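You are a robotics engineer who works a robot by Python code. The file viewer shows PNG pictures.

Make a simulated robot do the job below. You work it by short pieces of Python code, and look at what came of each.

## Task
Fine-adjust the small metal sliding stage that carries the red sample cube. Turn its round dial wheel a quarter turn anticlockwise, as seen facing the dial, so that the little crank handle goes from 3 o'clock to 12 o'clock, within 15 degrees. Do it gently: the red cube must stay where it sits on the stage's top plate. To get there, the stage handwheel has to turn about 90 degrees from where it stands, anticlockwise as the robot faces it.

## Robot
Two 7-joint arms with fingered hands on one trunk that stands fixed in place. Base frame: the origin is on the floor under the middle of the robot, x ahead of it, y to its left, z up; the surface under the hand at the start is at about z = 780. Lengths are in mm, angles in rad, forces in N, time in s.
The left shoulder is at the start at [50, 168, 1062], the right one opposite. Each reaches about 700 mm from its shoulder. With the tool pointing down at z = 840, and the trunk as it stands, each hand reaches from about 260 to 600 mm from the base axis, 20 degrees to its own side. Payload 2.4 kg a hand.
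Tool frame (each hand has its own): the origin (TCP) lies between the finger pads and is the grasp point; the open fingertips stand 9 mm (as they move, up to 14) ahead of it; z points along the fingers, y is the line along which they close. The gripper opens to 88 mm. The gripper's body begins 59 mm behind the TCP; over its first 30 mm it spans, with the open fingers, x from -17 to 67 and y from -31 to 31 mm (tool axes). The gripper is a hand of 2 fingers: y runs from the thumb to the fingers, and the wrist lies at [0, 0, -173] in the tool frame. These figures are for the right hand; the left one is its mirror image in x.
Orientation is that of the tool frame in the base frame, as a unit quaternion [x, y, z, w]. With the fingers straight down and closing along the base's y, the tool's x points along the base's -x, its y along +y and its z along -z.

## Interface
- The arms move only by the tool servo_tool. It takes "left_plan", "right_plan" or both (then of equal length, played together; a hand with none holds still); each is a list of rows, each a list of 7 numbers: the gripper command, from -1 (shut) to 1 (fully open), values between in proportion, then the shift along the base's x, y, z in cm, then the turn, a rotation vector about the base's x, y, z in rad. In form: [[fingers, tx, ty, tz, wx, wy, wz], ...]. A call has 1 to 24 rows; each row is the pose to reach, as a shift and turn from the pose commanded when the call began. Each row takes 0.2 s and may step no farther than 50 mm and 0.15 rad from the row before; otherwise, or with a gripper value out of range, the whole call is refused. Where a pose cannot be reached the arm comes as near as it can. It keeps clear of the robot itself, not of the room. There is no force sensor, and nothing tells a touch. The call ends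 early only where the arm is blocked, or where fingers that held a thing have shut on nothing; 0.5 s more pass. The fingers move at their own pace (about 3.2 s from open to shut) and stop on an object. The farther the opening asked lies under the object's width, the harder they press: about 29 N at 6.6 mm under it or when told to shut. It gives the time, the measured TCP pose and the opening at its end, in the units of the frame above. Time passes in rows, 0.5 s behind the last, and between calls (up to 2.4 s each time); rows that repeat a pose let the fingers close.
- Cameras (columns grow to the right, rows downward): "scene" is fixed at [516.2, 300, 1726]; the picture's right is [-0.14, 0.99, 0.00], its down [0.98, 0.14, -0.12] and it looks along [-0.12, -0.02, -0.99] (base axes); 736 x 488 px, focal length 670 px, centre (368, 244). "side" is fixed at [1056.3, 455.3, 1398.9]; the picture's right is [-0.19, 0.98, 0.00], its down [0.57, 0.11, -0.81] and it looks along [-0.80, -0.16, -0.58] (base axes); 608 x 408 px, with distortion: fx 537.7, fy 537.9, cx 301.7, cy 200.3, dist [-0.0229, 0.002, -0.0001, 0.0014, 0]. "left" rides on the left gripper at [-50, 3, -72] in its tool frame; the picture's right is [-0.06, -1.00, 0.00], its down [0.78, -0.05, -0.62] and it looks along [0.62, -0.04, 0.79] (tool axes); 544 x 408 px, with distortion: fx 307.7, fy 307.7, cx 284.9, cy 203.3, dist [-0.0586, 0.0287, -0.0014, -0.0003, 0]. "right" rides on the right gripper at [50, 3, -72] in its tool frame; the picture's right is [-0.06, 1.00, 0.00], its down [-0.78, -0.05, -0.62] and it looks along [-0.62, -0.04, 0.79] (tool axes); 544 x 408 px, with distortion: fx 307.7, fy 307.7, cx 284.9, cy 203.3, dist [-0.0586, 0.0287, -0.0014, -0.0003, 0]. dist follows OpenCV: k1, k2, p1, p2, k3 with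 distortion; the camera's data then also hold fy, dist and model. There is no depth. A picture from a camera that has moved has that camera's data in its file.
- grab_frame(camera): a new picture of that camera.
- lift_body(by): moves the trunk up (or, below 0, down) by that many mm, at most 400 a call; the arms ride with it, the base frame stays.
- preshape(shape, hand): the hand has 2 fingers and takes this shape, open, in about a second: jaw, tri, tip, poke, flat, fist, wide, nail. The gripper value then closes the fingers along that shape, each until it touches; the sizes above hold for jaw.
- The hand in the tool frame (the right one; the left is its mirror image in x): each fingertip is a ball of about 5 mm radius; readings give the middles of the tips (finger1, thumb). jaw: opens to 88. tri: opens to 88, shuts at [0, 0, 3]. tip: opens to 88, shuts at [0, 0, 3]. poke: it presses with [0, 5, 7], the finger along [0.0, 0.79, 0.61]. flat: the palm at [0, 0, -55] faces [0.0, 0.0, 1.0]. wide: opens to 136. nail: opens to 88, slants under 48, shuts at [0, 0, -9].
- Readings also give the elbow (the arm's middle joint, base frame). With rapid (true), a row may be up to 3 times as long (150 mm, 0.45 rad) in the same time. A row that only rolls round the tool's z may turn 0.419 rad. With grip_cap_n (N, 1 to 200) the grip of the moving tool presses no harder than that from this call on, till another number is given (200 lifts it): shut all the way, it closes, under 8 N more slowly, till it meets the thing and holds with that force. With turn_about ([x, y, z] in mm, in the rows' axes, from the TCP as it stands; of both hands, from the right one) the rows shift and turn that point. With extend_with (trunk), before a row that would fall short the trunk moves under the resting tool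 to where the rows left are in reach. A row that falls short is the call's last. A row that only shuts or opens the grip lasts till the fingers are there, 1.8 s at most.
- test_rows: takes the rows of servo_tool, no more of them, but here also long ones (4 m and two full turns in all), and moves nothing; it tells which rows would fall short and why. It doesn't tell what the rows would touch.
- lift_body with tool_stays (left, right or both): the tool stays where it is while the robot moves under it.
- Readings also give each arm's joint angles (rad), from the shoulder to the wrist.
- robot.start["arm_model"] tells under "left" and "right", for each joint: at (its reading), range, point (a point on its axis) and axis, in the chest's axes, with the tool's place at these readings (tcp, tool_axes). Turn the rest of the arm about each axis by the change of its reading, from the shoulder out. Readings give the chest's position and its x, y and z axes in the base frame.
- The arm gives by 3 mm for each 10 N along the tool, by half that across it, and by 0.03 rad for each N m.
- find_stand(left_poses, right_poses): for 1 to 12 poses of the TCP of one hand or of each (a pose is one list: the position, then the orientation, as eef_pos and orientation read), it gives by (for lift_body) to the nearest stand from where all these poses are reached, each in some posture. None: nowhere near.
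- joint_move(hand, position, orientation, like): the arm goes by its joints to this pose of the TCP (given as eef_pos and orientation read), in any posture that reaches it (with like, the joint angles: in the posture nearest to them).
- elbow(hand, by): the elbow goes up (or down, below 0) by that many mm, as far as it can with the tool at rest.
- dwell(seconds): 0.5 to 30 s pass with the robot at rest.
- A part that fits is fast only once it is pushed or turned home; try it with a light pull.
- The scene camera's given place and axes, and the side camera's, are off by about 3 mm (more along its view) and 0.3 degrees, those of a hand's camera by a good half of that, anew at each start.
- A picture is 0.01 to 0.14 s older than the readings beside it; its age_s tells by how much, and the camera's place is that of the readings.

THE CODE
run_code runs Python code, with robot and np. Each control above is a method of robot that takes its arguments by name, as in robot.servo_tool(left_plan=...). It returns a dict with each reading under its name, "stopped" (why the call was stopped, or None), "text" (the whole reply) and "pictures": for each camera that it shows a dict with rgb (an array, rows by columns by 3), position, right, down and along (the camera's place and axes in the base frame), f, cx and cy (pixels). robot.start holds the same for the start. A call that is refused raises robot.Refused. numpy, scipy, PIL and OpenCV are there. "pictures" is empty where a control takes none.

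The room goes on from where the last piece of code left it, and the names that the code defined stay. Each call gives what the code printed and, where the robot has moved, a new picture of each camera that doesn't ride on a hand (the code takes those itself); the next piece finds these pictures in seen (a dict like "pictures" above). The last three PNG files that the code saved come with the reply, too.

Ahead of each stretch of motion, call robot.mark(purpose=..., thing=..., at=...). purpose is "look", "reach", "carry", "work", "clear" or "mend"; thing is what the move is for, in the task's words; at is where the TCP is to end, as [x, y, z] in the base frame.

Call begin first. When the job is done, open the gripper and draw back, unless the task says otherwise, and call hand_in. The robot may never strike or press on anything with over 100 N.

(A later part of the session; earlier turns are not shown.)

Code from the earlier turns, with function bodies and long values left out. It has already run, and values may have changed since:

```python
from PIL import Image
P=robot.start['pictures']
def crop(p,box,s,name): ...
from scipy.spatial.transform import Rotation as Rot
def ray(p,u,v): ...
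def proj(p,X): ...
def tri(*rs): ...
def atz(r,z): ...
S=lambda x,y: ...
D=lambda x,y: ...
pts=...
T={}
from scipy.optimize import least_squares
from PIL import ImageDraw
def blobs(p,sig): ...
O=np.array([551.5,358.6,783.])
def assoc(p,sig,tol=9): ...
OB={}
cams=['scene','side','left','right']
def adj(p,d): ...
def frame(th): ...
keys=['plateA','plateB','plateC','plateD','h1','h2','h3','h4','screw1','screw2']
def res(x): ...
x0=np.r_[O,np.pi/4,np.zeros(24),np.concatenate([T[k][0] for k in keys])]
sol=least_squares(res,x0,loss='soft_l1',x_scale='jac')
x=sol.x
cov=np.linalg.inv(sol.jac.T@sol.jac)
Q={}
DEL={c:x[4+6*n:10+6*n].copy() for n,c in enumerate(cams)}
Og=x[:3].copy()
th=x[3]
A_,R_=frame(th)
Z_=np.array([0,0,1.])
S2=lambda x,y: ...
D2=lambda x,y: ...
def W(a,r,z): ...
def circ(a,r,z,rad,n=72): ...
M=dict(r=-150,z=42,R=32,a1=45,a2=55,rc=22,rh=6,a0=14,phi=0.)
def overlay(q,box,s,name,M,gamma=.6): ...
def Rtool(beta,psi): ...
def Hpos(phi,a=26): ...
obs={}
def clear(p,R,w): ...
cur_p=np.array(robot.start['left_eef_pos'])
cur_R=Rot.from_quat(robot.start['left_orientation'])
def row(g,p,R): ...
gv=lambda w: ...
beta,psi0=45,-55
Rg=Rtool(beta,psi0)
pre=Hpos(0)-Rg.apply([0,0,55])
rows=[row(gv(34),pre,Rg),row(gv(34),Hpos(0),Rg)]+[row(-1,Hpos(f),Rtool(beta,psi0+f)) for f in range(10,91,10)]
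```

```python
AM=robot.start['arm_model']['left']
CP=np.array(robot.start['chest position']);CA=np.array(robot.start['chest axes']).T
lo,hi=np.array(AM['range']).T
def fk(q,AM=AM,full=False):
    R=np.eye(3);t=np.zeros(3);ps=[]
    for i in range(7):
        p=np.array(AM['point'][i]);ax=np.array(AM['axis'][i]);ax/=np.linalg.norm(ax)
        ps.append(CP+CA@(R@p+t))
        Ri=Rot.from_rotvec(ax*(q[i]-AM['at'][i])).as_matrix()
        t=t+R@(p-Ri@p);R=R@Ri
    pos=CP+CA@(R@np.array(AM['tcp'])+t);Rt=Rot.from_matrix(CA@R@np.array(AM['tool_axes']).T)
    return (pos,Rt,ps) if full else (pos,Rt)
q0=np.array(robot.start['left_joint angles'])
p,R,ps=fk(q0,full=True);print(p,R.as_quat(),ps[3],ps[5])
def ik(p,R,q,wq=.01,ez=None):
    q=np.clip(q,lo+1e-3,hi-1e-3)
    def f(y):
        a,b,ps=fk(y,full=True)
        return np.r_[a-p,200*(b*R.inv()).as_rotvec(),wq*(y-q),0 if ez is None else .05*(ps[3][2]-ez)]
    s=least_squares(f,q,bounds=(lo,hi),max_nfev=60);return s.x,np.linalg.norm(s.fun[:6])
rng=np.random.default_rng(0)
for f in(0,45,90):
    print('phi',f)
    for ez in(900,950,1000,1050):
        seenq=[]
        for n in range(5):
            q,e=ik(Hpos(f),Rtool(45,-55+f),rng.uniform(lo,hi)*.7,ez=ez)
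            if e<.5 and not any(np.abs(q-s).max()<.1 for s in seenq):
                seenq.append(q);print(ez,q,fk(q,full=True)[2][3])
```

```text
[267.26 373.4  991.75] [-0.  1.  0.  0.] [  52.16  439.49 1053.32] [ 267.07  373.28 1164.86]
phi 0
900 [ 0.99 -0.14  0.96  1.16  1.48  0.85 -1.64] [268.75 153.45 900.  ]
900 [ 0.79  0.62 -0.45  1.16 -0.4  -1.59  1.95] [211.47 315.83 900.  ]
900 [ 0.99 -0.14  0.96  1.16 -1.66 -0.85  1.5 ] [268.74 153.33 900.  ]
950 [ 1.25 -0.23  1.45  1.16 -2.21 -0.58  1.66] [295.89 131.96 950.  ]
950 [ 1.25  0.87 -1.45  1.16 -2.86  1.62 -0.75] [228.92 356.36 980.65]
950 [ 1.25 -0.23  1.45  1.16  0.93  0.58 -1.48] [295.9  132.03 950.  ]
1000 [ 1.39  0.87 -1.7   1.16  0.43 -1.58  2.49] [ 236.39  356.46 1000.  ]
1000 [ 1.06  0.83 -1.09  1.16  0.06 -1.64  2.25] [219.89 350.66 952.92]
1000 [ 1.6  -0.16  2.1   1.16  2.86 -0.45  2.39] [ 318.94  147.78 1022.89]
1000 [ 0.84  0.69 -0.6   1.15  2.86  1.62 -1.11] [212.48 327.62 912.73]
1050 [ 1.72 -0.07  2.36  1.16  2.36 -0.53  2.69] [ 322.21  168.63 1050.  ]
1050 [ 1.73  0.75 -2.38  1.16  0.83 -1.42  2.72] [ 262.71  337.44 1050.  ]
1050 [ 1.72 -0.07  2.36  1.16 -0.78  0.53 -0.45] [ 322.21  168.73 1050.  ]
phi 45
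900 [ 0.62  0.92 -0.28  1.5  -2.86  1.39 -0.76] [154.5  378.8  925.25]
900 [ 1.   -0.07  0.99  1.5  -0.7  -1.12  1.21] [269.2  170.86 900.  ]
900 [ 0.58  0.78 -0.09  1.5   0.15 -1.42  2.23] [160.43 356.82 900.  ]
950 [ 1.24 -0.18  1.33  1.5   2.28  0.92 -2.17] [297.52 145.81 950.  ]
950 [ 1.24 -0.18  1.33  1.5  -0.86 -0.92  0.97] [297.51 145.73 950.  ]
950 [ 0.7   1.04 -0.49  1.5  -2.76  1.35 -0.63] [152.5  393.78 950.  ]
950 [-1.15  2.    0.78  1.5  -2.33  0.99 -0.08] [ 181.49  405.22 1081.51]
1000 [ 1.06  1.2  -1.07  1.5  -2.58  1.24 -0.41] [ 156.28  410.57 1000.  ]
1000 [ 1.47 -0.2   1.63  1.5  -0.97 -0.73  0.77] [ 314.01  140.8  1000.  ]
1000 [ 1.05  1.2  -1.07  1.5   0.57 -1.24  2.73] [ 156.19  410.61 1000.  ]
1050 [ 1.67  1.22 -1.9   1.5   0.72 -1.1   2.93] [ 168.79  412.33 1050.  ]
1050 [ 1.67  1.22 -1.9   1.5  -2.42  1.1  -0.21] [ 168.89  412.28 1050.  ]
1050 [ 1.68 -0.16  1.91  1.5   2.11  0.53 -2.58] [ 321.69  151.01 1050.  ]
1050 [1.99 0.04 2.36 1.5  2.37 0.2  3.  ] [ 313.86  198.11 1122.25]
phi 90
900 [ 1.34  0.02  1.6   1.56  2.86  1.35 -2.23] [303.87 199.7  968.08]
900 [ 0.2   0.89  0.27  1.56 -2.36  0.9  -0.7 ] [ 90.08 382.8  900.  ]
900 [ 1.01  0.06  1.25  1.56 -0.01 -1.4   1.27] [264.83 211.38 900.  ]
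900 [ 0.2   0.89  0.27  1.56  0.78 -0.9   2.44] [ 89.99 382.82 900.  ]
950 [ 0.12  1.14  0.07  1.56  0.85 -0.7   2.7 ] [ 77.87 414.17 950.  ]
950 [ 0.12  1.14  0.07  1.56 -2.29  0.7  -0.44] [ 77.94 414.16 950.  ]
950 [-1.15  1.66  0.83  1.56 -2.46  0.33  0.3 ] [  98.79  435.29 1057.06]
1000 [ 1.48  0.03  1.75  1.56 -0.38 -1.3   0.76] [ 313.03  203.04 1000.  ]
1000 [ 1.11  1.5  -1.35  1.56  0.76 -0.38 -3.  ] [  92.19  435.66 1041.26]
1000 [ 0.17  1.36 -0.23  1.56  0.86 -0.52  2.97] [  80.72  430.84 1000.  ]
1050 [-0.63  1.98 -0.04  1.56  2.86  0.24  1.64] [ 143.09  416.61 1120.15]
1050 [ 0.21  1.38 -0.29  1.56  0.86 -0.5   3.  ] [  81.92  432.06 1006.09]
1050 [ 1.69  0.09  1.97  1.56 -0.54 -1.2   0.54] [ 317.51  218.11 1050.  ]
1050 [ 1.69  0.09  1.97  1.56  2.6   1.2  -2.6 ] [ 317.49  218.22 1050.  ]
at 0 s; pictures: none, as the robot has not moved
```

```python
beta,psi0=45,-55
Rg=Rtool(beta,psi0)
Rpre=Rtool(45,-45)
pre=Hpos(0)-Rpre.apply([0,0,85])+[0,0,20]
print(pre)
qpre,e=ik(pre,Rpre,np.array([.7,.9,-.4,1.5,.3,-1.6,2.1]),ez=955);print(qpre,e,fk(qpre,full=True)[2][3])
for t in np.linspace(0,1,11):
    p,R,ps=fk(q0+(qpre-q0)*t,full=True);print(round(t,1),p,ps[3],ps[5],clear(p,R,88))
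from scipy.spatial.transform import Slerp
q=qpre.copy()
sl=Slerp([0,1],Rot.concatenate([Rpre,Rg]))
for t in np.linspace(0,1,6)[1:]:
    p=pre+(Hpos(0)-pre)*t;q,e=ik(p,sl(t),q,wq=.3);print(q,round(e,2),fk(q,full=True)[2][3],clear(p,sl(t),max(34,88-80*t)))
for f in range(10,91,10):
    q,e=ik(Hpos(f),Rtool(beta,psi0+f),q,wq=.3);print(f,q,round(e,2),fk(q,full=True)[2][3])
def handcam(p,R):
    c=dict(P['left']);c['position']=p+R.apply([-50,3,-72]);c['right']=R.apply([-.06,-1,0]);c['down']=R.apply([.78,-.05,-.62]);c['along']=R.apply([.62,-.04,.79]);return c
print(proj(handcam(pre,Rpre),[Hpos(0),W(44,-150,44),W(44,-150,74),W(44,-120,44),W(44,-180,44),pre]))
```

```text
[465.72 397.87 892.27]
[ 1.02  0.85 -0.88  1.57  0.08 -1.96  2.25] 4.966480400246922e-07 [214.35 356.82 955.  ]
0.0 [267.26 373.4  991.75] [  52.16  439.49 1053.32] [ 267.07  373.28 1164.86] {'post1': 234, 'post2': 190, 'post3': 174, 'rod1': 104, 'rod2': 145, 'rod3': 204, 'board': 194}
0.1 [271.57 404.16 969.08] [  46.48  438.34 1035.57] [ 269.72  395.21 1141.95] {'post1': 210, 'post2': 165, 'post3': 158, 'rod1': 72, 'rod2': 109, 'rod3': 170, 'board': 169}
0.2 [275.78 428.79 942.51] [  46.21  435.66 1015.56] [ 275.51  411.29 1114.74] {'post1': 181, 'post2': 131, 'post3': 125, 'rod1': 47, 'rod2': 80, 'rod3': 144, 'board': 140}
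0.3 [282.36 445.85 913.92] [ 51.87 431.3  994.85] [ 285.85  419.54 1084.98] {'post1': 153, 'post2': 99, 'post3': 87, 'rod1': 33, 'rod2': 64, 'rod3': 130, 'board': 109}
0.4 [293.33 454.99 886.01] [ 63.56 425.19 975.13] [ 301.43  418.64 1055.06] {'post1': 127, 'post2': 68, 'post3': 51, 'rod1': 23, 'rod2': 58, 'rod3': 127, 'board': 78}
0.5 [309.94 456.82 861.92] [ 80.93 417.32 958.07] [ 321.96  408.04 1027.58] {'post1': 102, 'post2': 39, 'post3': 20, 'rod1': 11, 'rod2': 63, 'rod3': 135, 'board': 50}
0.6 [332.64 452.62 844.77] [103.19 407.76 945.19] [ 346.23  388.11 1004.83] {'post1': 76, 'post2': 11, 'post3': 13, 'rod1': 11, 'rod2': 80, 'rod3': 154, 'board': 29}
0.7 [361.05 443.79 837.34] [129.17 396.69 937.75] [372.27 360.06 988.45] {'post1': 47, 'post2': 0, 'post3': 37, 'rod1': 35, 'rod2': 106, 'rod3': 181, 'board': 17}
0.8 [394.06 431.5  841.89] [157.43 384.31 936.64] [397.85 325.91 979.03] {'post1': 13, 'post2': 26, 'post3': 56, 'rod1': 70, 'rod2': 141, 'rod3': 216, 'board': 17}
0.9 [429.82 416.27 859.97] [186.37 370.92 942.37] [420.96 288.28 976.21] {'post1': 0, 'post2': 65, 'post3': 87, 'rod1': 110, 'rod2': 181, 'rod3': 255, 'board': 31}
1.0 [465.72 397.87 892.27] [214.35 356.82 955.  ] [440.31 250.14 978.87] {'post1': 48, 'post2': 109, 'post3': 137, 'rod1': 152, 'rod2': 223, 'rod3': 297, 'board': 61}
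[ 1.01  0.85 -0.9   1.51  0.07 -1.9   2.24] 0.0 [212.66 357.26 953.2 ] {'post1': 37, 'post2': 103, 'post3': 130, 'rod1': 153, 'rod2': 223, 'rod3': 297, 'board': 53}
[ 1.01  0.85 -0.92  1.43  0.05 -1.84  2.23] 0.0 [212.07 356.63 951.25] {'post1': 34, 'post2': 98, 'post3': 125, 'rod1': 154, 'rod2': 223, 'rod3': 297, 'board': 45}
[ 1.    0.84 -0.94  1.35  0.03 -1.78  2.22] 0.0 [212.64 354.87 949.1 ] {'post1': 32, 'post2': 92, 'post3': 123, 'rod1': 156, 'rod2': 224, 'rod3': 297, 'board': 38}
[ 1.    0.83 -0.96  1.26  0.02 -1.71  2.21] 0.0 [214.49 351.81 946.77] {'post1': 29, 'post2': 85, 'post3': 122, 'rod1': 156, 'rod2': 222, 'rod3': 294, 'board': 28}
[ 1.    0.81 -0.98  1.16 -0.01 -1.64  2.21] 0.0 [217.79 347.22 944.28] {'post1': 19, 'post2': 82, 'post3': 116, 'rod1': 155, 'rod2': 219, 'rod3': 290, 'board': 15}
10 [ 0.97  0.87 -0.9   1.25  0.08 -1.61  2.28] 0.0 [205.78 359.74 947.64]
20 [ 0.92  0.92 -0.81  1.34  0.18 -1.55  2.36] 0.0 [192.31 371.71 950.95]
30 [ 0.87  0.99 -0.73  1.41  0.27 -1.48  2.44] 0.0 [177.37 383.18 954.62]
40 [ 0.8   1.05 -0.65  1.47  0.38 -1.38  2.52] 0.0 [161.04 394.08 959.12]
50 [ 0.71  1.12 -0.56  1.52  0.48 -1.26  2.61] 0.0 [143.6  404.25 964.94]
60 [ 0.61  1.18 -0.49  1.55  0.59 -1.11  2.7 ] 0.0 [125.68 413.45 972.62]
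70 [ 0.49  1.25 -0.41  1.57  0.69 -0.93  2.79] 0.0 [108.39 421.36 982.46]
80 [ 0.35  1.32 -0.35  1.57  0.78 -0.73  2.9 ] 0.0 [ 93.27 427.67 994.2 ]
90 [ 0.2   1.38 -0.28  1.56  0.85 -0.51  3.  ] 0.0 [  81.7   431.87 1005.1 ]
[[309.29 102.55]
 [281.76  84.35]
 [243.84  62.54]
 [321.83  67.76]
 [249.43  97.88]
 [284.9  184.1 ]]
at 0 s; pictures: none, as the robot has not moved
```

```python
def sim(q,poses,wq=.3,show=True):
    p0,R0=fk(q)
    for p,R in poses:
        n=max(1,int(max(np.linalg.norm(p-p0)/10,(R*R0.inv()).magnitude()/.05)));sl=Slerp([0,1],Rot.concatenate([R0,R]));em=0
        for t in np.linspace(0,1,n+1)[1:]:
            q,e=ik(p0+(p-p0)*t,sl(t),q,wq=wq);em=max(e,em)
        if show: print(q,round(em,2),fk(q,full=True)[2][3])
        p0,R0=p,R
    return q
for b,ps0 in[(45,-55),(45,-45),(35,-55),(55,-55)]:
    Rp=Rtool(b,ps0+10);pp=Hpos(0)-Rp.apply([0,0,85])+[0,0,20]
    poses=[(pp,Rp)]+[(Hpos(f),Rtool(b,ps0+f)) for f in range(0,91,15)]
    print(b,ps0,robot.test_rows(left_plan=[row(0,*z) for z in poses])['text'])
poses=[(pre,Rpre)]+[(Hpos(f),Rtool(45,-55+f)) for f in range(0,91,30)]
sim(q0,poses)
for ez in(1000,970,940):
    q=q0.copy()
    for z in np.linspace(1050,ez,10): q,e=ik(*fk(q0),q,ez=z)
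    print('elbow',ez,q,e,fk(q,full=True)[2][3]);sim(q,poses)
```

```text
45 -55 left hand would fall short: row 2, 3, 5, 6, 7, 8 (row 2: joint 1, 2 at its end (1 is at the shoulder); short by 29.0 mm and 0.052 rad; another posture of the arm reaches the last pose; with extend_with the robot looks for a place from which the rows are in reach)
left fingertips at the last pose, as now bent (base frame): [[435.0, 514.0, 823.0], [493.0, 457.0, 880.0]]
45 -45 left hand would fall short: row 2, 4, 5, 6, 7, 8 (row 2: joint 1, 2, 7 at its end (1 is at the shoulder); short by 4.0 mm and 0.0 rad; another posture of the arm reaches the last pose; with extend_with the robot looks for a place from which the rows are in reach)
left fingertips at the last pose, as now bent (base frame): [[439.0, 510.0, 817.0], [489.0, 460.0, 887.0]]
35 -55 left hand would fall short: row 2, 3 (row 2: joint 1, 2 at its end (1 is at the shoulder); short by 50.0 mm and 0.087 rad; another posture of the arm reaches the last pose; with extend_with the robot looks for a place from which the rows are in reach)
left fingertips at the last pose, as now bent (base frame): [[435.0, 514.0, 823.0], [493.0, 456.0, 880.0]]
55 -55 left hand would fall short: row 2, 3, 4, 5, 6, 7, 8 (row 2: joint 1, 7 at its end (1 is at the shoulder); short by 37.0 mm and 0.07 rad; another posture of the arm reaches the last pose; with extend_with the robot looks for a place from which the rows are in reach)
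left fingertips at the last pose, as now bent (base frame): [[435.0, 514.0, 824.0], [493.0, 457.0, 880.0]]
[-1.15  2.32  0.79  1.57  0.9  -1.63  2.87] 0.0 [ 246.61  351.79 1101.94]
[-1.15  2.57  0.22  1.31  1.13 -1.16  2.91] 18.59 [ 278.35  310.09 1103.86]
[-1.15  2.18  0.65  1.41  0.88 -1.11  3.  ] 13.55 [ 218.8   379.39 1090.52]
[-1.15  1.85  0.88  1.52  0.88 -0.8   3.  ] 11.02 [ 145.43  422.32 1072.52]
[-1.15  1.66  0.86  1.5   1.1  -0.3   3.  ] 15.41 [  98.04  435.43 1057.48]
elbow 1000 [-0.79  1.46  1.37  2.06  1.73 -2.01  1.99] 0.19545677664389777 [  51.15  439.54 1054.92]
[-1.15  2.32  0.79  1.57  0.9  -1.63  2.87] 0.0 [ 246.61  351.79 1101.94]
[-1.15  2.57  0.22  1.31  1.13 -1.16  2.91] 18.59 [ 278.35  310.09 1103.86]
[-1.15  2.18  0.65  1.41  0.88 -1.11  3.  ] 13.55 [ 218.8   379.39 1090.52]
[-1.15  1.85  0.88  1.52  0.88 -0.8   3.  ] 11.02 [ 145.43  422.32 1072.52]
[-1.15  1.66  0.86  1.5   1.1  -0.3   3.  ] 15.41 [  98.04  435.43 1057.48]
elbow 970 [-0.78  1.46  1.36  2.06  1.73 -2.01  1.99] 0.3017064865108072 [  51.12  439.53 1054.77]
[-1.15  2.32  0.79  1.57  0.9  -1.63  2.87] 0.0 [ 246.61  351.79 1101.94]
[-1.15  2.57  0.22  1.31  1.13 -1.16  2.91] 18.59 [ 278.35  310.09 1103.86]
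[-1.15  2.18  0.65  1.41  0.88 -1.11  3.  ] 13.55 [ 218.8   379.39 1090.52]
[-1.15  1.85  0.88  1.52  0.88 -0.8   3.  ] 11.02 [ 145.43  422.32 1072.52]
[-1.15  1.66  0.86  1.5   1.1  -0.3   3.  ] 15.41 [  98.04  435.43 1057.48]
elbow 940 [-0.78  1.46  1.36  2.06  1.73 -2.01  1.99] 0.40797251239060184 [  51.08  439.53 1054.62]
[-1.15  2.32  0.79  1.57  0.9  -1.63  2.87] 0.0 [ 246.61  351.79 1101.94]
[-1.15  2.57  0.22  1.31  1.13 -1.16  2.91] 18.59 [ 278.35  310.09 1103.86]
[-1.15  2.18  0.65  1.41  0.88 -1.11  3.  ] 13.55 [ 218.8   379.39 1090.52]
[-1.15  1.85  0.88  1.52  0.88 -0.8   3.  ] 11.02 [ 145.43  422.32 1072.52]
[-1.15  1.66  0.86  1.5   1.1  -0.3   3.  ] 15.41 [  98.04  435.43 1057.48]
at 0 s; pictures: scene, side
```

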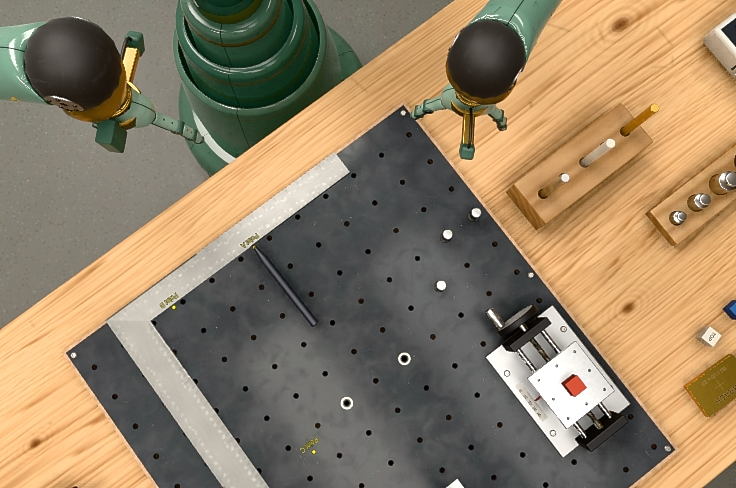

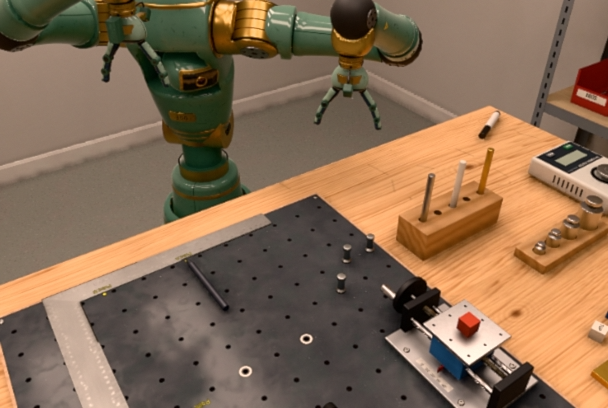

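```python
ps0,Rs0=fk(q0)
def cost(y):
    out=[];pe,Re,ps=fk(y,full=True)
    u=(pre-ps0)/np.linalg.norm(pre-ps0)
    for t in(.25,.5,.75):
        p,R=fk(q0+(y-q0)*t);out+=list((p-(ps0+(pe-ps0)*t))*.6)
    out+=list((pe-np.array([400,392,965]))*.7)
    Rm=Slerp([0,1],Rot.concatenate([Rs0,Rpre]))(.65)
    out+=list((Re*Rm.inv()).as_rotvec()*60)
    out+=[(y[0]-.7)*40,max(0,y[1]-1.25)*300,max(0,-1.93-y[5])*1000]
    return np.array(out)
s=least_squares(cost,np.array([.7,1.1,-.4,1.9,.8,-1.9,2.1]),bounds=(lo,hi));qm=s.x
print(qm)
for t in np.linspace(0,1,9):
    p,R,ps=fk(q0+(qm-q0)*t,full=True);print(round(t,2),p,R.apply([0,0,1]),ps[3],ps[5],min(clear(p,R,88).values()))
pm,Rm=fk(qm);print((Rm*Rs0.inv()).magnitude(),(Rpre*Rm.inv()).magnitude())
_=sim(qm,poses)
```

```text
[ 0.75  1.28 -0.29  2.    0.92 -1.85  2.11]
0.0 [267.26 373.4  991.75] [ 0.  0. -1.] [  52.16  439.49 1053.32] [ 267.07  373.28 1164.86] 104
0.12 [276.59 384.72 982.11] [ 0.04  0.04 -1.  ] [  52.78  439.06 1044.2 ] [ 269.55  377.73 1154.93] 89
0.25 [287.43 393.86 972.62] [ 0.08  0.08 -0.99] [  55.94  438.24 1034.73] [ 273.92  379.77 1144.63] 76
0.38 [300.15 400.52 963.98] [ 0.11  0.12 -0.99] [  61.76  437.   1025.58] [ 280.29  378.95 1134.59] 65
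0.5 [314.94 404.62 956.97] [ 0.15  0.17 -0.97] [  70.17  435.31 1017.46] [ 288.59  375.   1125.48] 59
0.62 [331.77 406.26 952.43] [ 0.19  0.22 -0.96] [  80.95  433.16 1011.03] [ 298.48  367.84 1117.91] 59
0.75 [350.39 405.65 951.17] [ 0.24  0.28 -0.93] [  93.69  430.57 1006.91] [ 309.47  357.59 1112.37] 67
0.88 [370.31 403.15 953.91] [ 0.29  0.34 -0.9 ] [ 107.85  427.58 1005.61] [ 320.93  344.59 1109.15] 81
1.0 [390.89 399.18 961.19] [ 0.34  0.4  -0.85] [ 122.78  424.24 1007.5 ] [ 332.18  329.39 1108.32] 101
0.5855100136952287 0.6200857384572915
[ 1.    0.84 -0.85  1.57  0.06 -1.96  2.23] 0.0 [213.88 354.76 950.72]
[ 0.98  0.8  -0.94  1.16 -0.03 -1.64  2.19] 0.0 [217.03 345.79 941.06]
[ 0.84  0.97 -0.68  1.41  0.25 -1.48  2.41] 0.0 [177.08 381.05 950.11]
[ 0.57  1.15 -0.42  1.55  0.57 -1.13  2.67] 0.0 [125.6  410.67 965.22]
[ 0.13  1.3  -0.12  1.56  0.86 -0.57  2.89] 0.0 [ 78.77 427.62 986.8 ]
at 0 s; pictures: none, as the robot has not moved
```

```python
robot.mark(purpose='reach',thing='crank handle of the stage dial wheel',at=Hpos(0).round(1).tolist())
r=robot.joint_move(hand='left',position=pm.tolist(),orientation=Rm.as_quat().tolist(),like=qm.tolist())
print(r['text'])
cur_p,cur_R=pm.copy(),Rm
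g1=robot.grab_frame(camera='left');r1=r
t=robot.test_rows(left_plan=[row(0,*z) for z in [(pre,Rpre)]+[(Hpos(f),Rtool(45,-55+f)) for f in range(0,91,10)]])['text'];print(t)
def line(p,R,g,n):
    sl=Slerp([0,1],Rot.concatenate([cur_R,R]));ts=np.linspace(0,1,n+1)[1:];ts=.5*ts+.5*(3*ts**2-2*ts**3)
    return [row(g,cur_p+(p-cur_p)*t,sl(min(t,1))) for t in ts]
if r['stopped'] is None and 'would fall short' not in t:
    r=robot.servo_tool(left_plan=line(pre,Rpre,gv(36),8));cur_p,cur_R=pre.copy(),Rpre;print(r['text'])
    g2=robot.grab_frame(camera='left');r2=r;crop(g2['pictures']['left'],(0,0,544,408),2,'c.png')
```

```text
clock: 3.4
left_eef_pos: [389.7, 399.3, 959.2]
left_orientation: [-0.093, 0.957, 0.191, 0.195]
left_gripper_width: 87.9
left_shape: jaw
left_fingertips: [[0.3, 48.4, 3.3], [0.4, -50.0, 2.8]]
left_joint angles: [0.728, 1.269, -0.255, 2.012, 0.918, -1.864, 2.105]
left_elbow: [120.4, 422.0, 1004.9]
right_eef_pos: [353.3, 60.9, 1074.5]
right_orientation: [-0.001, 1.0, -0.002, -0.001]
right_gripper_width: 88.2
right_shape: jaw
right_fingertips: [[-0.3, 49.2, 4.5], [-0.4, -50.2, 2.6]]
right_joint angles: [1.93, 0.077, -1.155, 1.494, 1.799, -2.012, -0.052]
right_elbow: [311.8, -164.9, 1136.3]
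trunk travel left (down, up): [-293.0, 557.0]
chest position: [34.5, 1.8, 1063.7]
chest axes: [[0.9925, -0.0002, -0.122], [0.0, 1.0, -0.0017], [0.122, 0.0017, 0.9925]]
every row is in reach
left fingertips at the last pose, as now bent (base frame): [[437.0, 515.0, 822.0], [494.0, 458.0, 879.0]]
clock: 5.4
left_eef_pos: [466.4, 397.6, 891.4]
left_orientation: [-0.193, 0.844, 0.462, 0.191]
left_gripper_width: 35.5
left_shape: jaw
left_fingertips: [[0.4, 22.8, 2.9], [0.2, -23.5, 3.7]]
left_joint angles: [0.977, 0.834, -0.813, 1.597, 0.033, -1.981, 2.217]
left_elbow: [212.0, 353.2, 946.5]
right_eef_pos: [353.5, 60.8, 1074.4]
right_orientation: [-0.001, 1.0, -0.002, -0.001]
right_gripper_width: 88.2
right_shape: jaw
right_fingertips: [[-0.3, 49.2, 4.5], [-0.4, -50.2, 2.6]]
right_joint angles: [1.932, 0.075, -1.155, 1.496, 1.799, -2.012, -0.051]
right_elbow: [313.0, -163.0, 1138.0]
left joints allow a turn about the tool's z of: [5.76, -1.571]
trunk travel left (down, up): [-293.0, 557.0]
chest position: [34.1, 2.5, 1064.1]
chest axes: [[0.9924, -0.0001, -0.1228], [0.0, 1.0, -0.0013], [0.1228, 0.0013, 0.9924]]
at 5 s; pictures: scene, side, c.png
```

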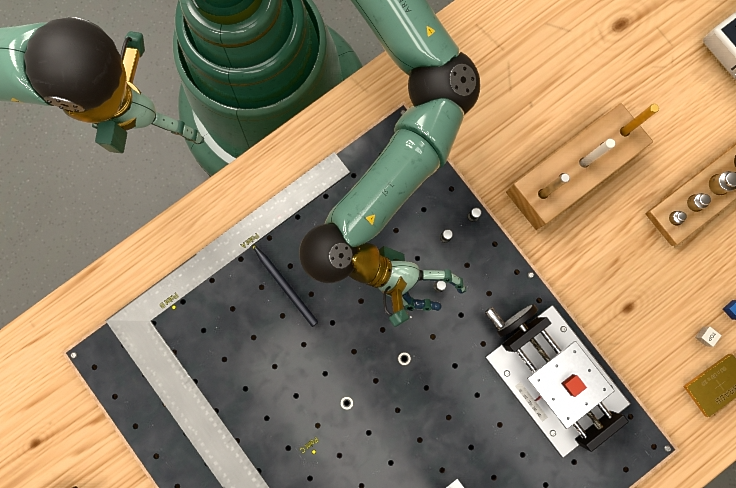

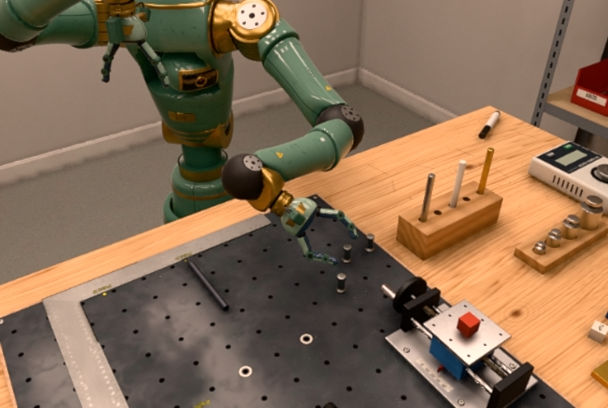

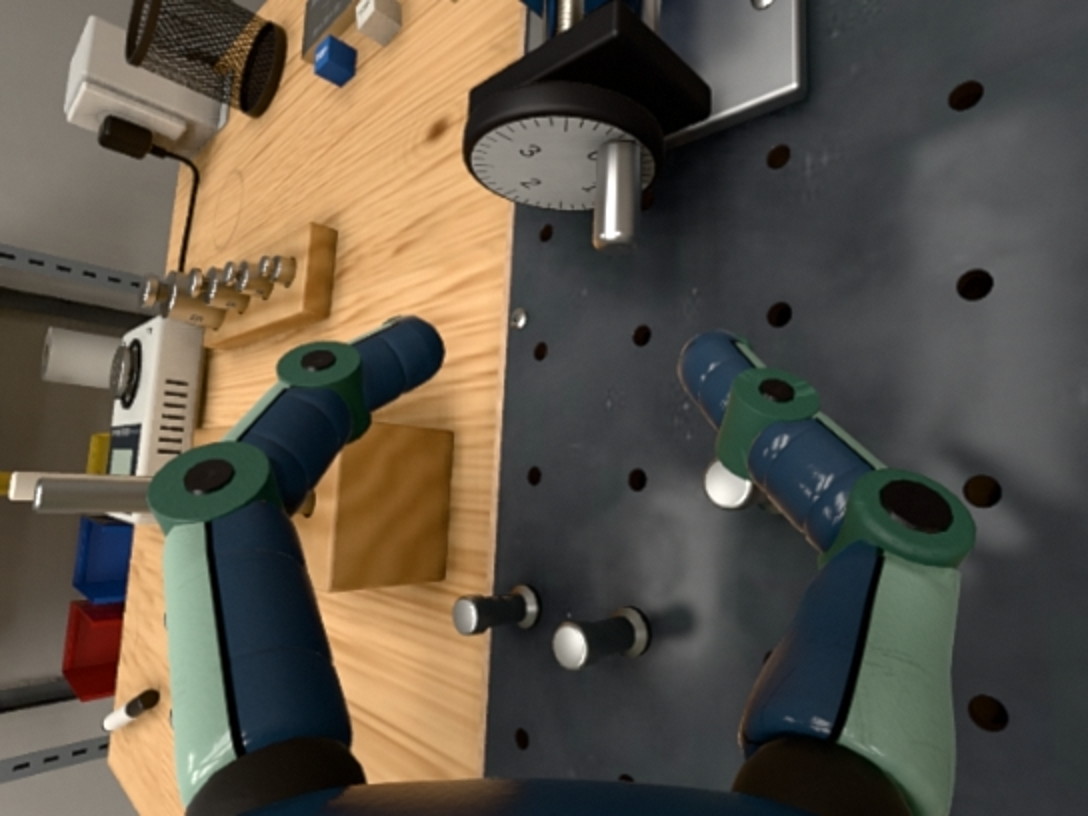

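```python
V=[(robot.start,P['left']),(g1,g1['pictures']['left']),(g2,g2['pictures']['left'])]
print(g2.keys())
def assoc2(p):
    out={}
    for sig in(2,3,4.5,6):
        for u,v in blobs(p,sig):
            o,d=ray(p,u,v)
            if d[2]>-.1: continue
            X=atz((o,d),Og[2])-Og;i,j=X@A_/50,X@R_/50
            if np.hypot(i-round(i),j-round(j))*50<6 and -6<round(i)<7 and -5<round(j)<8: out[(round(i),round(j))]=(round(i),round(j),u,v,(i-round(i))*50,(j-round(j))*50)
    return np.array(list(out.values()))
OL=[assoc2(p) for _,p in V]
for o in OL: print(o)
overlay(V[2][1],(215,0,375,140),7,'a.png',M)
crop(V[1][1],(0,0,544,408),2,'b.png')
def tips(r): 
    R=Rot.from_quat(r['left_orientation']);return np.array(r['left_eef_pos'])+R.apply(r['left_fingertips'])
def marks(q,rgb,box,s,Xs,rad=5):
    im=Image.fromarray((255*(np.asarray(rgb)/255.)**.6).astype('uint8')).crop(box);im=im.resize((im.width*s,im.height*s),Image.BICUBIC);d=ImageDraw.Draw(im)
    for X in Xs:
        u,v=(proj(q,X)[0]-box[:2]+.5)*s-.5;rr=rad*q['f']/((X-q['position'])@q['along'])*s;d.ellipse([u-rr,v-rr,u+rr,v+rr],outline='red')
    return im
SE2=dict(seen)
ims=[marks(Q['scene'],seen['scene']['rgb'],(415,265,475,320),9,tips(r2)),marks(Q['side'],seen['side']['rgb'],(310,215,370,270),9,tips(r2)),marks(V[2][1],V[2][1]['rgb'],(175,140,391,220),5,tips(r2))]
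im=Image.new('RGB',(1080,895));im.paste(ims[0],(0,0));im.paste(ims[1],(540,0));im.paste(ims[2],(0,495));im.save('c.png')
```

```text
dict_keys(['stopped', 'text', 'taken', 'pictures'])
[[ -5.    -4.   334.44  90.58   1.28  -2.64]
 [ -4.    -4.   299.14  45.04   0.82  -2.41]
 [ -5.    -3.   382.91  51.3    1.3   -2.7 ]]
[[  0.    -4.   243.42  96.88   0.41  -1.21]
 [ -1.    -4.   267.57 148.24   0.78  -0.91]
 [ -3.    -3.   366.89 229.63   1.94  -0.99]
 [ -3.    -4.   314.66 249.28   1.63  -0.61]
 [ -4.    -4.   337.31 297.86   2.09  -0.42]
 [ -5.    -4.   359.19 344.65   2.64  -0.17]
 [  0.    -2.   347.75  33.23   0.47  -2.08]
 [  1.    -4.   219.52  45.22   0.11  -1.16]
 [ -1.    -1.   439.2   58.07   1.14  -2.34]
 [  0.    -3.   292.3   66.91   0.41  -1.57]
 [ -2.    -1.   466.47 120.74   1.61  -2.13]
 [ -1.    -3.   317.58 121.95   0.79  -1.54]
 [ -2.    -2.   400.72 150.2    1.52  -1.66]
 [ -3.    -1.   492.47 182.15   2.18  -1.94]
 [ -4.    -1.   517.25 241.86   2.78  -1.74]
 [ -4.    -3.   390.09 281.66   2.38  -0.91]
 [ -1.     0.   514.26  18.49   1.24  -2.87]]
[[ -1.    -4.   266.76 237.66   0.96  -1.24]
 [  1.    -2.   388.81  78.1    0.88  -1.82]
 [  1.    -4.   272.84 116.26   0.68  -1.74]
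 [  0.    -2.   389.43 157.01   1.06  -1.51]
 [  0.    -3.   320.65 167.55   0.91  -1.36]
 [  0.    -4.   269.83 175.34   0.83  -1.52]
 [ -1.    -3.   318.33 239.56   1.16  -1.26]
 [ -3.    -4.   260.57 369.04   1.47  -0.6 ]
 [  1.    -1.   482.61  47.57   0.96  -1.86]
 [  0.    -1.   487.03 142.09   1.23  -1.7 ]
 [ -2.    -1.   494.01 356.38   1.76  -1.14]]
at 5 s; pictures: a.png, b.png, c.png
```

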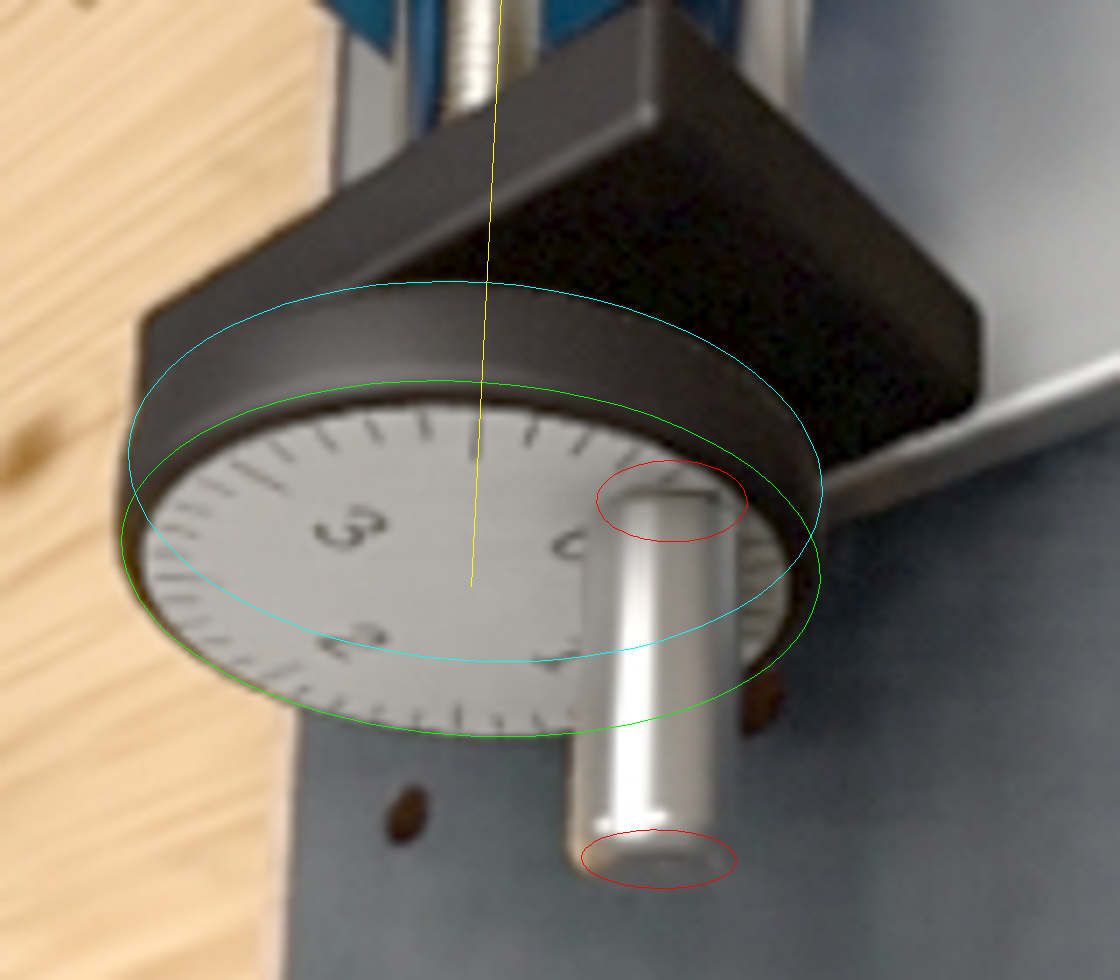

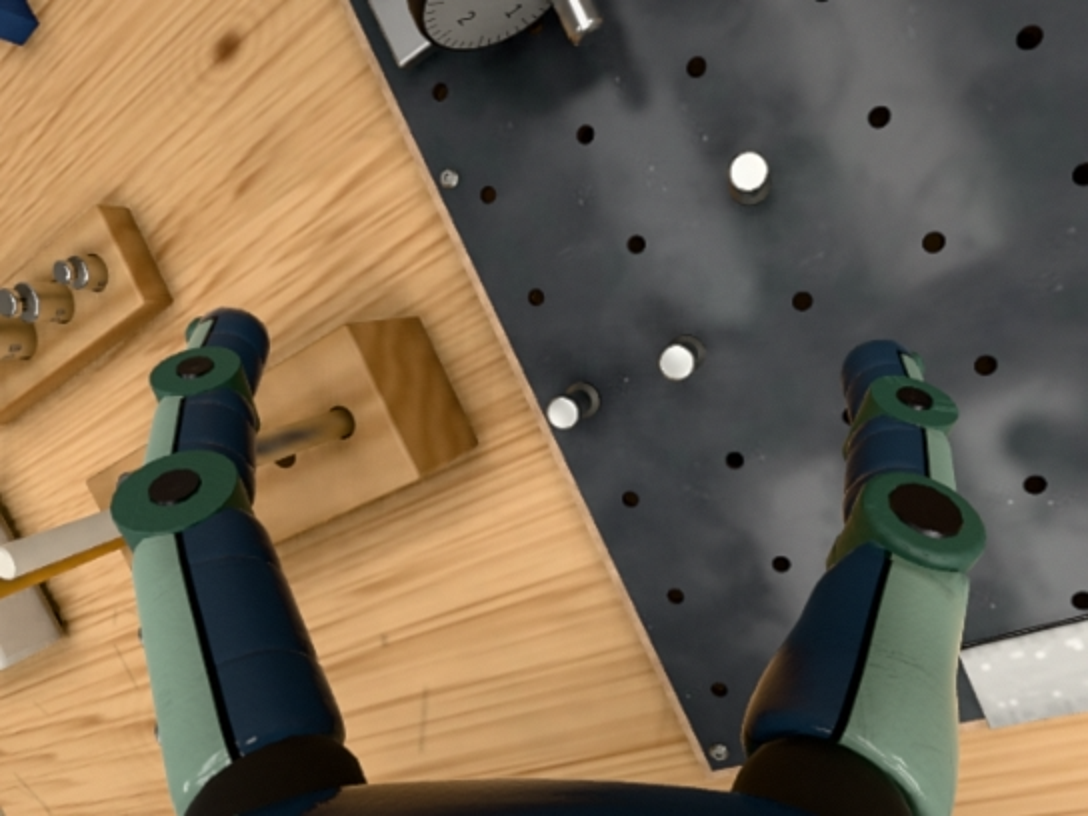

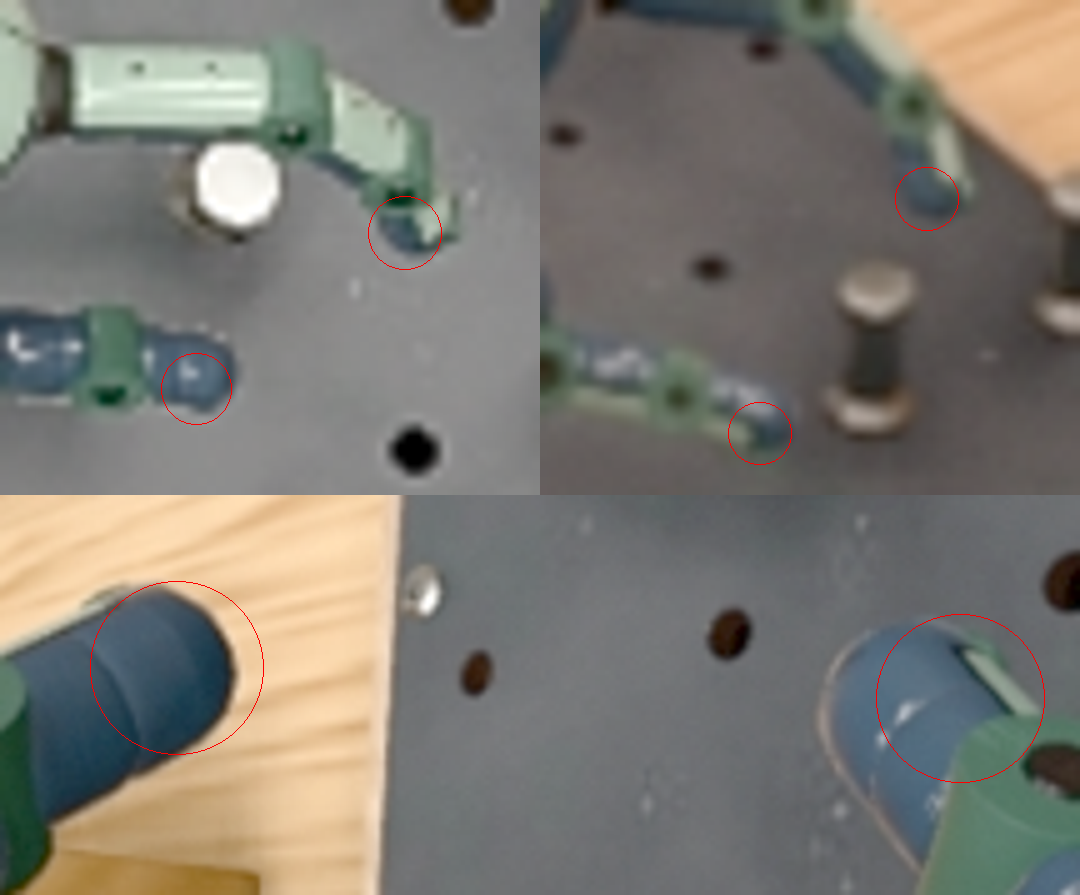

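```python
RD=[robot.start,r1,r2]
def leftadj(p,rd,d):
    R=Rot.from_quat(rd['left_orientation']);return adj(p,np.r_[R.apply(d[:3]),R.apply(d[3:])])
un=lambda b,s,xy:np.array(b)+(np.array(xy,float)+.5)/s-.5
tipobs={'left':un((175,140),5,[(150,176),(902,215)]),'scene':un((415,265),9,[(413,218),(202,374)]),'side':un((310,215),9,[(388,188),(225,422)])}
N=len(x)
def res2(y):
    o=y[:3];a,r=frame(y[3]);out=[];QQ={}
    for n,c in enumerate(cams):
        d=y[4+6*n:10+6*n];s=1 if n<2 else .6
        out.append(d[:3]/(3*s));out.append(d[3:]/(np.radians(.3)*s))
        if c=='left':
            for m in range(3):
                e=y[N+6*m:N+6*m+6];q=adj(leftadj(V[m][1],RD[m],d),e);ob=OL[m]
                out.append(((proj(q,o+np.outer(ob[:,0]*50,a)+np.outer(ob[:,1]*50,r))-ob[:,2:4])/0.3).ravel())
                out.append(e[:3]/.3);out.append(e[3:]/.002)
            QQ[c]=leftadj(V[2][1],RD[2],d);continue
        q=QQ[c]=adj(P[c],d);ob=OB[c]
        out.append(((proj(q,o+np.outer(ob[:,0]*50,a)+np.outer(ob[:,1]*50,r))-ob[:,2:4])/0.3).ravel())
    for c,sg in(('left',1.8),('scene',.7),('side',.7)):
        out.append(((proj(QQ[c],tips(r2))-tipobs[c])/sg).ravel())
    for n,k in enumerate(keys):
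        X=y[28+3*n:31+3*n];A,B=pts[k]
        out.append((proj(QQ['scene'],X)[0]-un((470,280),6,A))/.4);out.append((proj(QQ['side'],X)[0]-un((365,255),6,B))/.4)
    return np.concatenate(out)
sol=least_squares(res2,np.r_[x,np.zeros(18)],loss='soft_l1',x_scale='jac');y=sol.x
print(Og,y[:3],np.degrees(y[3]),np.sqrt(np.diag(np.linalg.inv(sol.jac.T@sol.jac)))[:3])
for n,c in enumerate(cams):
    d=DEL[c]=y[4+6*n:10+6*n].copy();Q[c]=adj(P[c],d);print(c,d[:3],np.degrees(d[3:]))
print(y[N:].reshape(3,6)*[1,1,1,57,57,57])
Og=y[:3].copy();A_,R_=frame(y[3])
QL=[adj(leftadj(V[m][1],RD[m],DEL['left']),y[N+6*m:N+6*m+6]) for m in range(3)]
loc=lambda X:np.array([(X-Og)@A_,(X-Og)@R_,X[2]-Og[2]])
X,e=tri(S2(155,205),D2(122,270),ray(QL[2],*un((215,0),7,(648,860))));print('tip',loc(X),e)
overlay(QL[2],(215,0,375,140),7,'a.png',M)
overlay(QL[1],(180,0,320,50),8,'b.png',M)
overlay(Q['scene'],(478,295,558,360),12,'c.png',M)
```

```text
[550.28 361.5  785.77] [552.32 360.84 785.39] 44.981346382921444 [0.48 0.45 0.66]
scene [1.43 4.98 3.22] [ 0.03  0.12 -0.25]
side [-1.23 -0.34 -1.82] [-0.15 -0.05 -0.12]
left [-1.96 -1.79 -2.01] [ 0.22 -0.12  0.02]
right [ 1.82 -0.3  -3.11] [ 0.07 -0.09  0.08]
[[ 0.13 -0.01 -0.06 -0.   -0.17  0.02]
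 [ 0.1   0.08  0.17  0.03  0.   -0.03]
 [-0.26  0.01 -0.1  -0.07  0.04  0.01]]
tip [  14.   -129.01   43.  ] [0.2, 0.2, 0.3]
at 5 s; pictures: a.png, b.png, c.png
```

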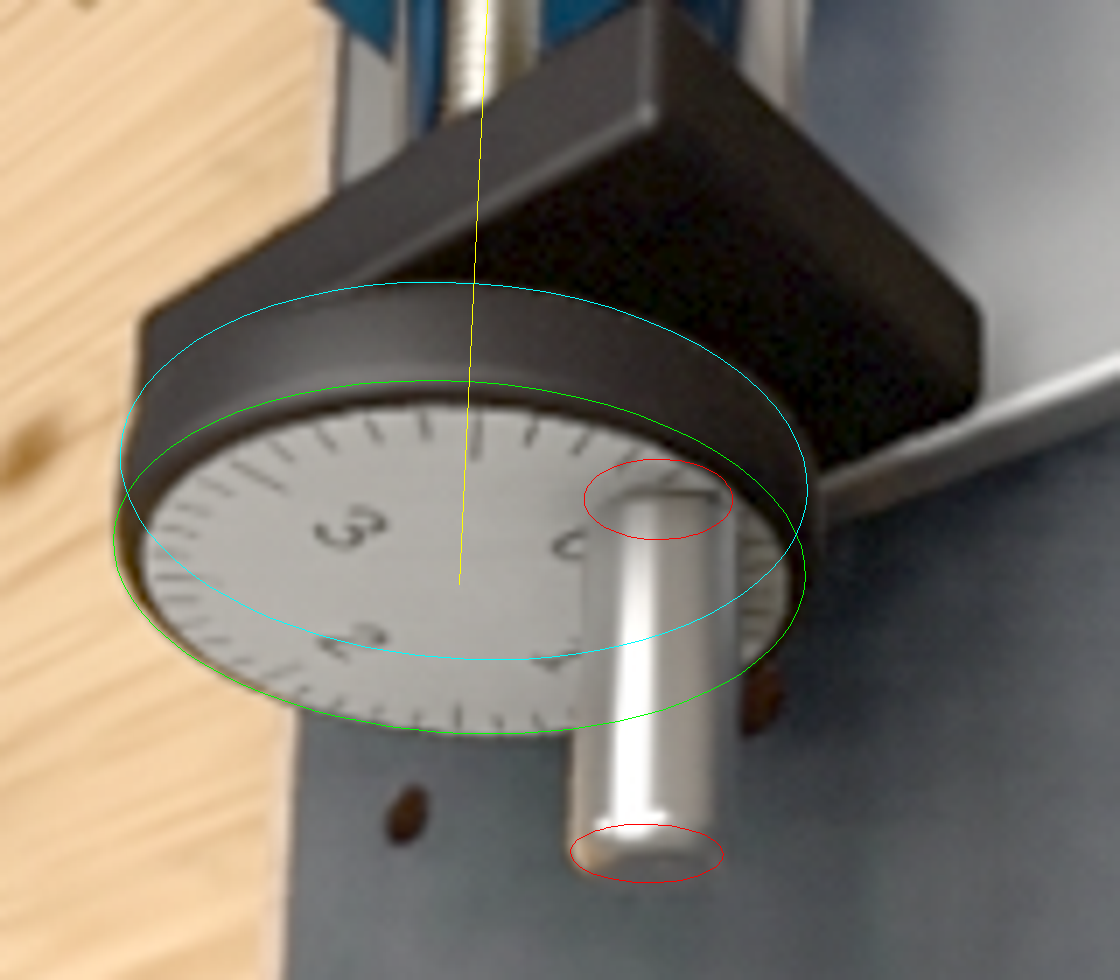

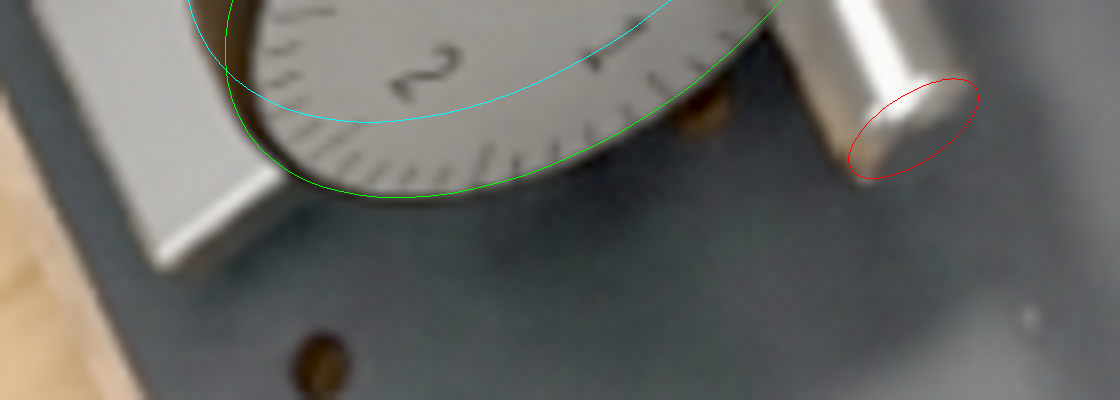

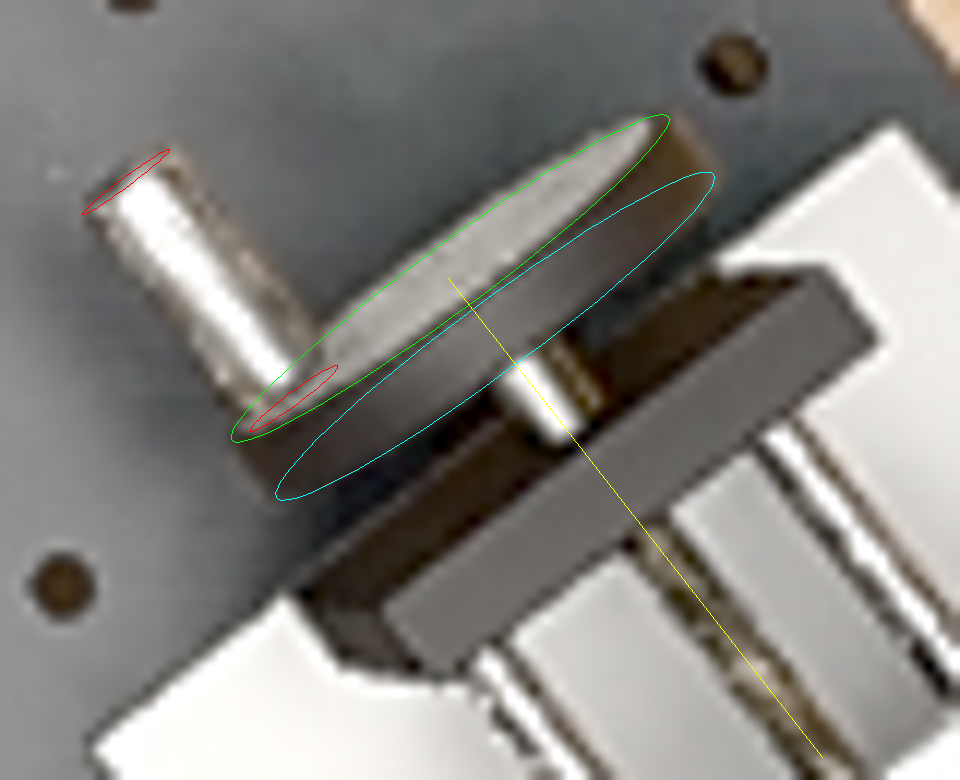

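```python
M.update(z=43.3,rc=21.6)
def gpose(f):
    R=Rtool(45,-55+f);return Hpos(f,27)-R.apply([0,-.4,2]),R
pg,Rg=gpose(0);ctl=pg-Rg.apply([0,0,35])
sl=Slerp([0,1],Rot.concatenate([cur_R,Rg]));rows=[];cl=[]
for t in np.linspace(0,1,9)[1:]:
    t=min(1,.3*t+.7*(3*t*t-2*t**3));p=(1-t)**2*cur_p+2*t*(1-t)*ctl+t*t*pg;R=sl(t);rows.append(row(gv(28),p,R))
    X=obs['post1'];cl.append(min(np.linalg.norm((c:=p+R.apply(k))-[X[0],X[1],min(c[2],X[2])])-15 for k in([0,-40,-27],[0,-30,-8],[0,-32,-45],[0,-24,-65],[8,-22,-80])))
print(np.round(cl))
assert min(cl)>10
robot.mark(purpose='reach',thing='crank handle of the stage dial wheel',at=pg.round(1).tolist())
r=r3=robot.servo_tool(left_plan=rows);cur_p,cur_R=pg.copy(),Rg;print(r['text']);print(pg,Rg.as_quat())
g3=robot.grab_frame(camera='left')['pictures']['left']
overlay(leftadj(g3,r3,DEL['left']),(130,40,430,290),4,'c.png',M)
```

```text
[49. 40. 33. 32. 30. 29. 26. 23.]
clock: 7.4
left_eef_pos: [480.9, 468.8, 829.4]
left_orientation: [-0.149, 0.824, 0.525, 0.15]
left_gripper_width: 28.4
left_shape: jaw
left_fingertips: [[-0.2, 18.5, 2.8], [-0.2, -20.1, 3.5]]
left_joint angles: [0.958, 0.787, -0.89, 1.173, -0.07, -1.655, 2.168]
left_elbow: [214.0, 345.3, 938.2]
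right_eef_pos: [353.3, 60.8, 1074.5]
right_orientation: [-0.001, 1.0, -0.002, -0.001]
right_gripper_width: 88.2
right_shape: jaw
right_fingertips: [[-0.3, 49.2, 4.5], [-0.4, -50.2, 2.6]]
right_joint angles: [1.932, 0.077, -1.154, 1.496, 1.799, -2.012, -0.051]
right_elbow: [313.0, -163.0, 1138.0]
left joints allow a turn about the tool's z of: [5.76, -1.396]
trunk travel left (down, up): [-293.0, 557.0]
chest position: [34.0, 2.6, 1064.1]
chest axes: [[0.9925, -0.0002, -0.1226], [0.0, 1.0, -0.0014], [0.1226, 0.0014, 0.9925]]
[480.31 469.09 829.83] [-0.15  0.82  0.52  0.15]
at 7 s; pictures: scene, side, c.png
```

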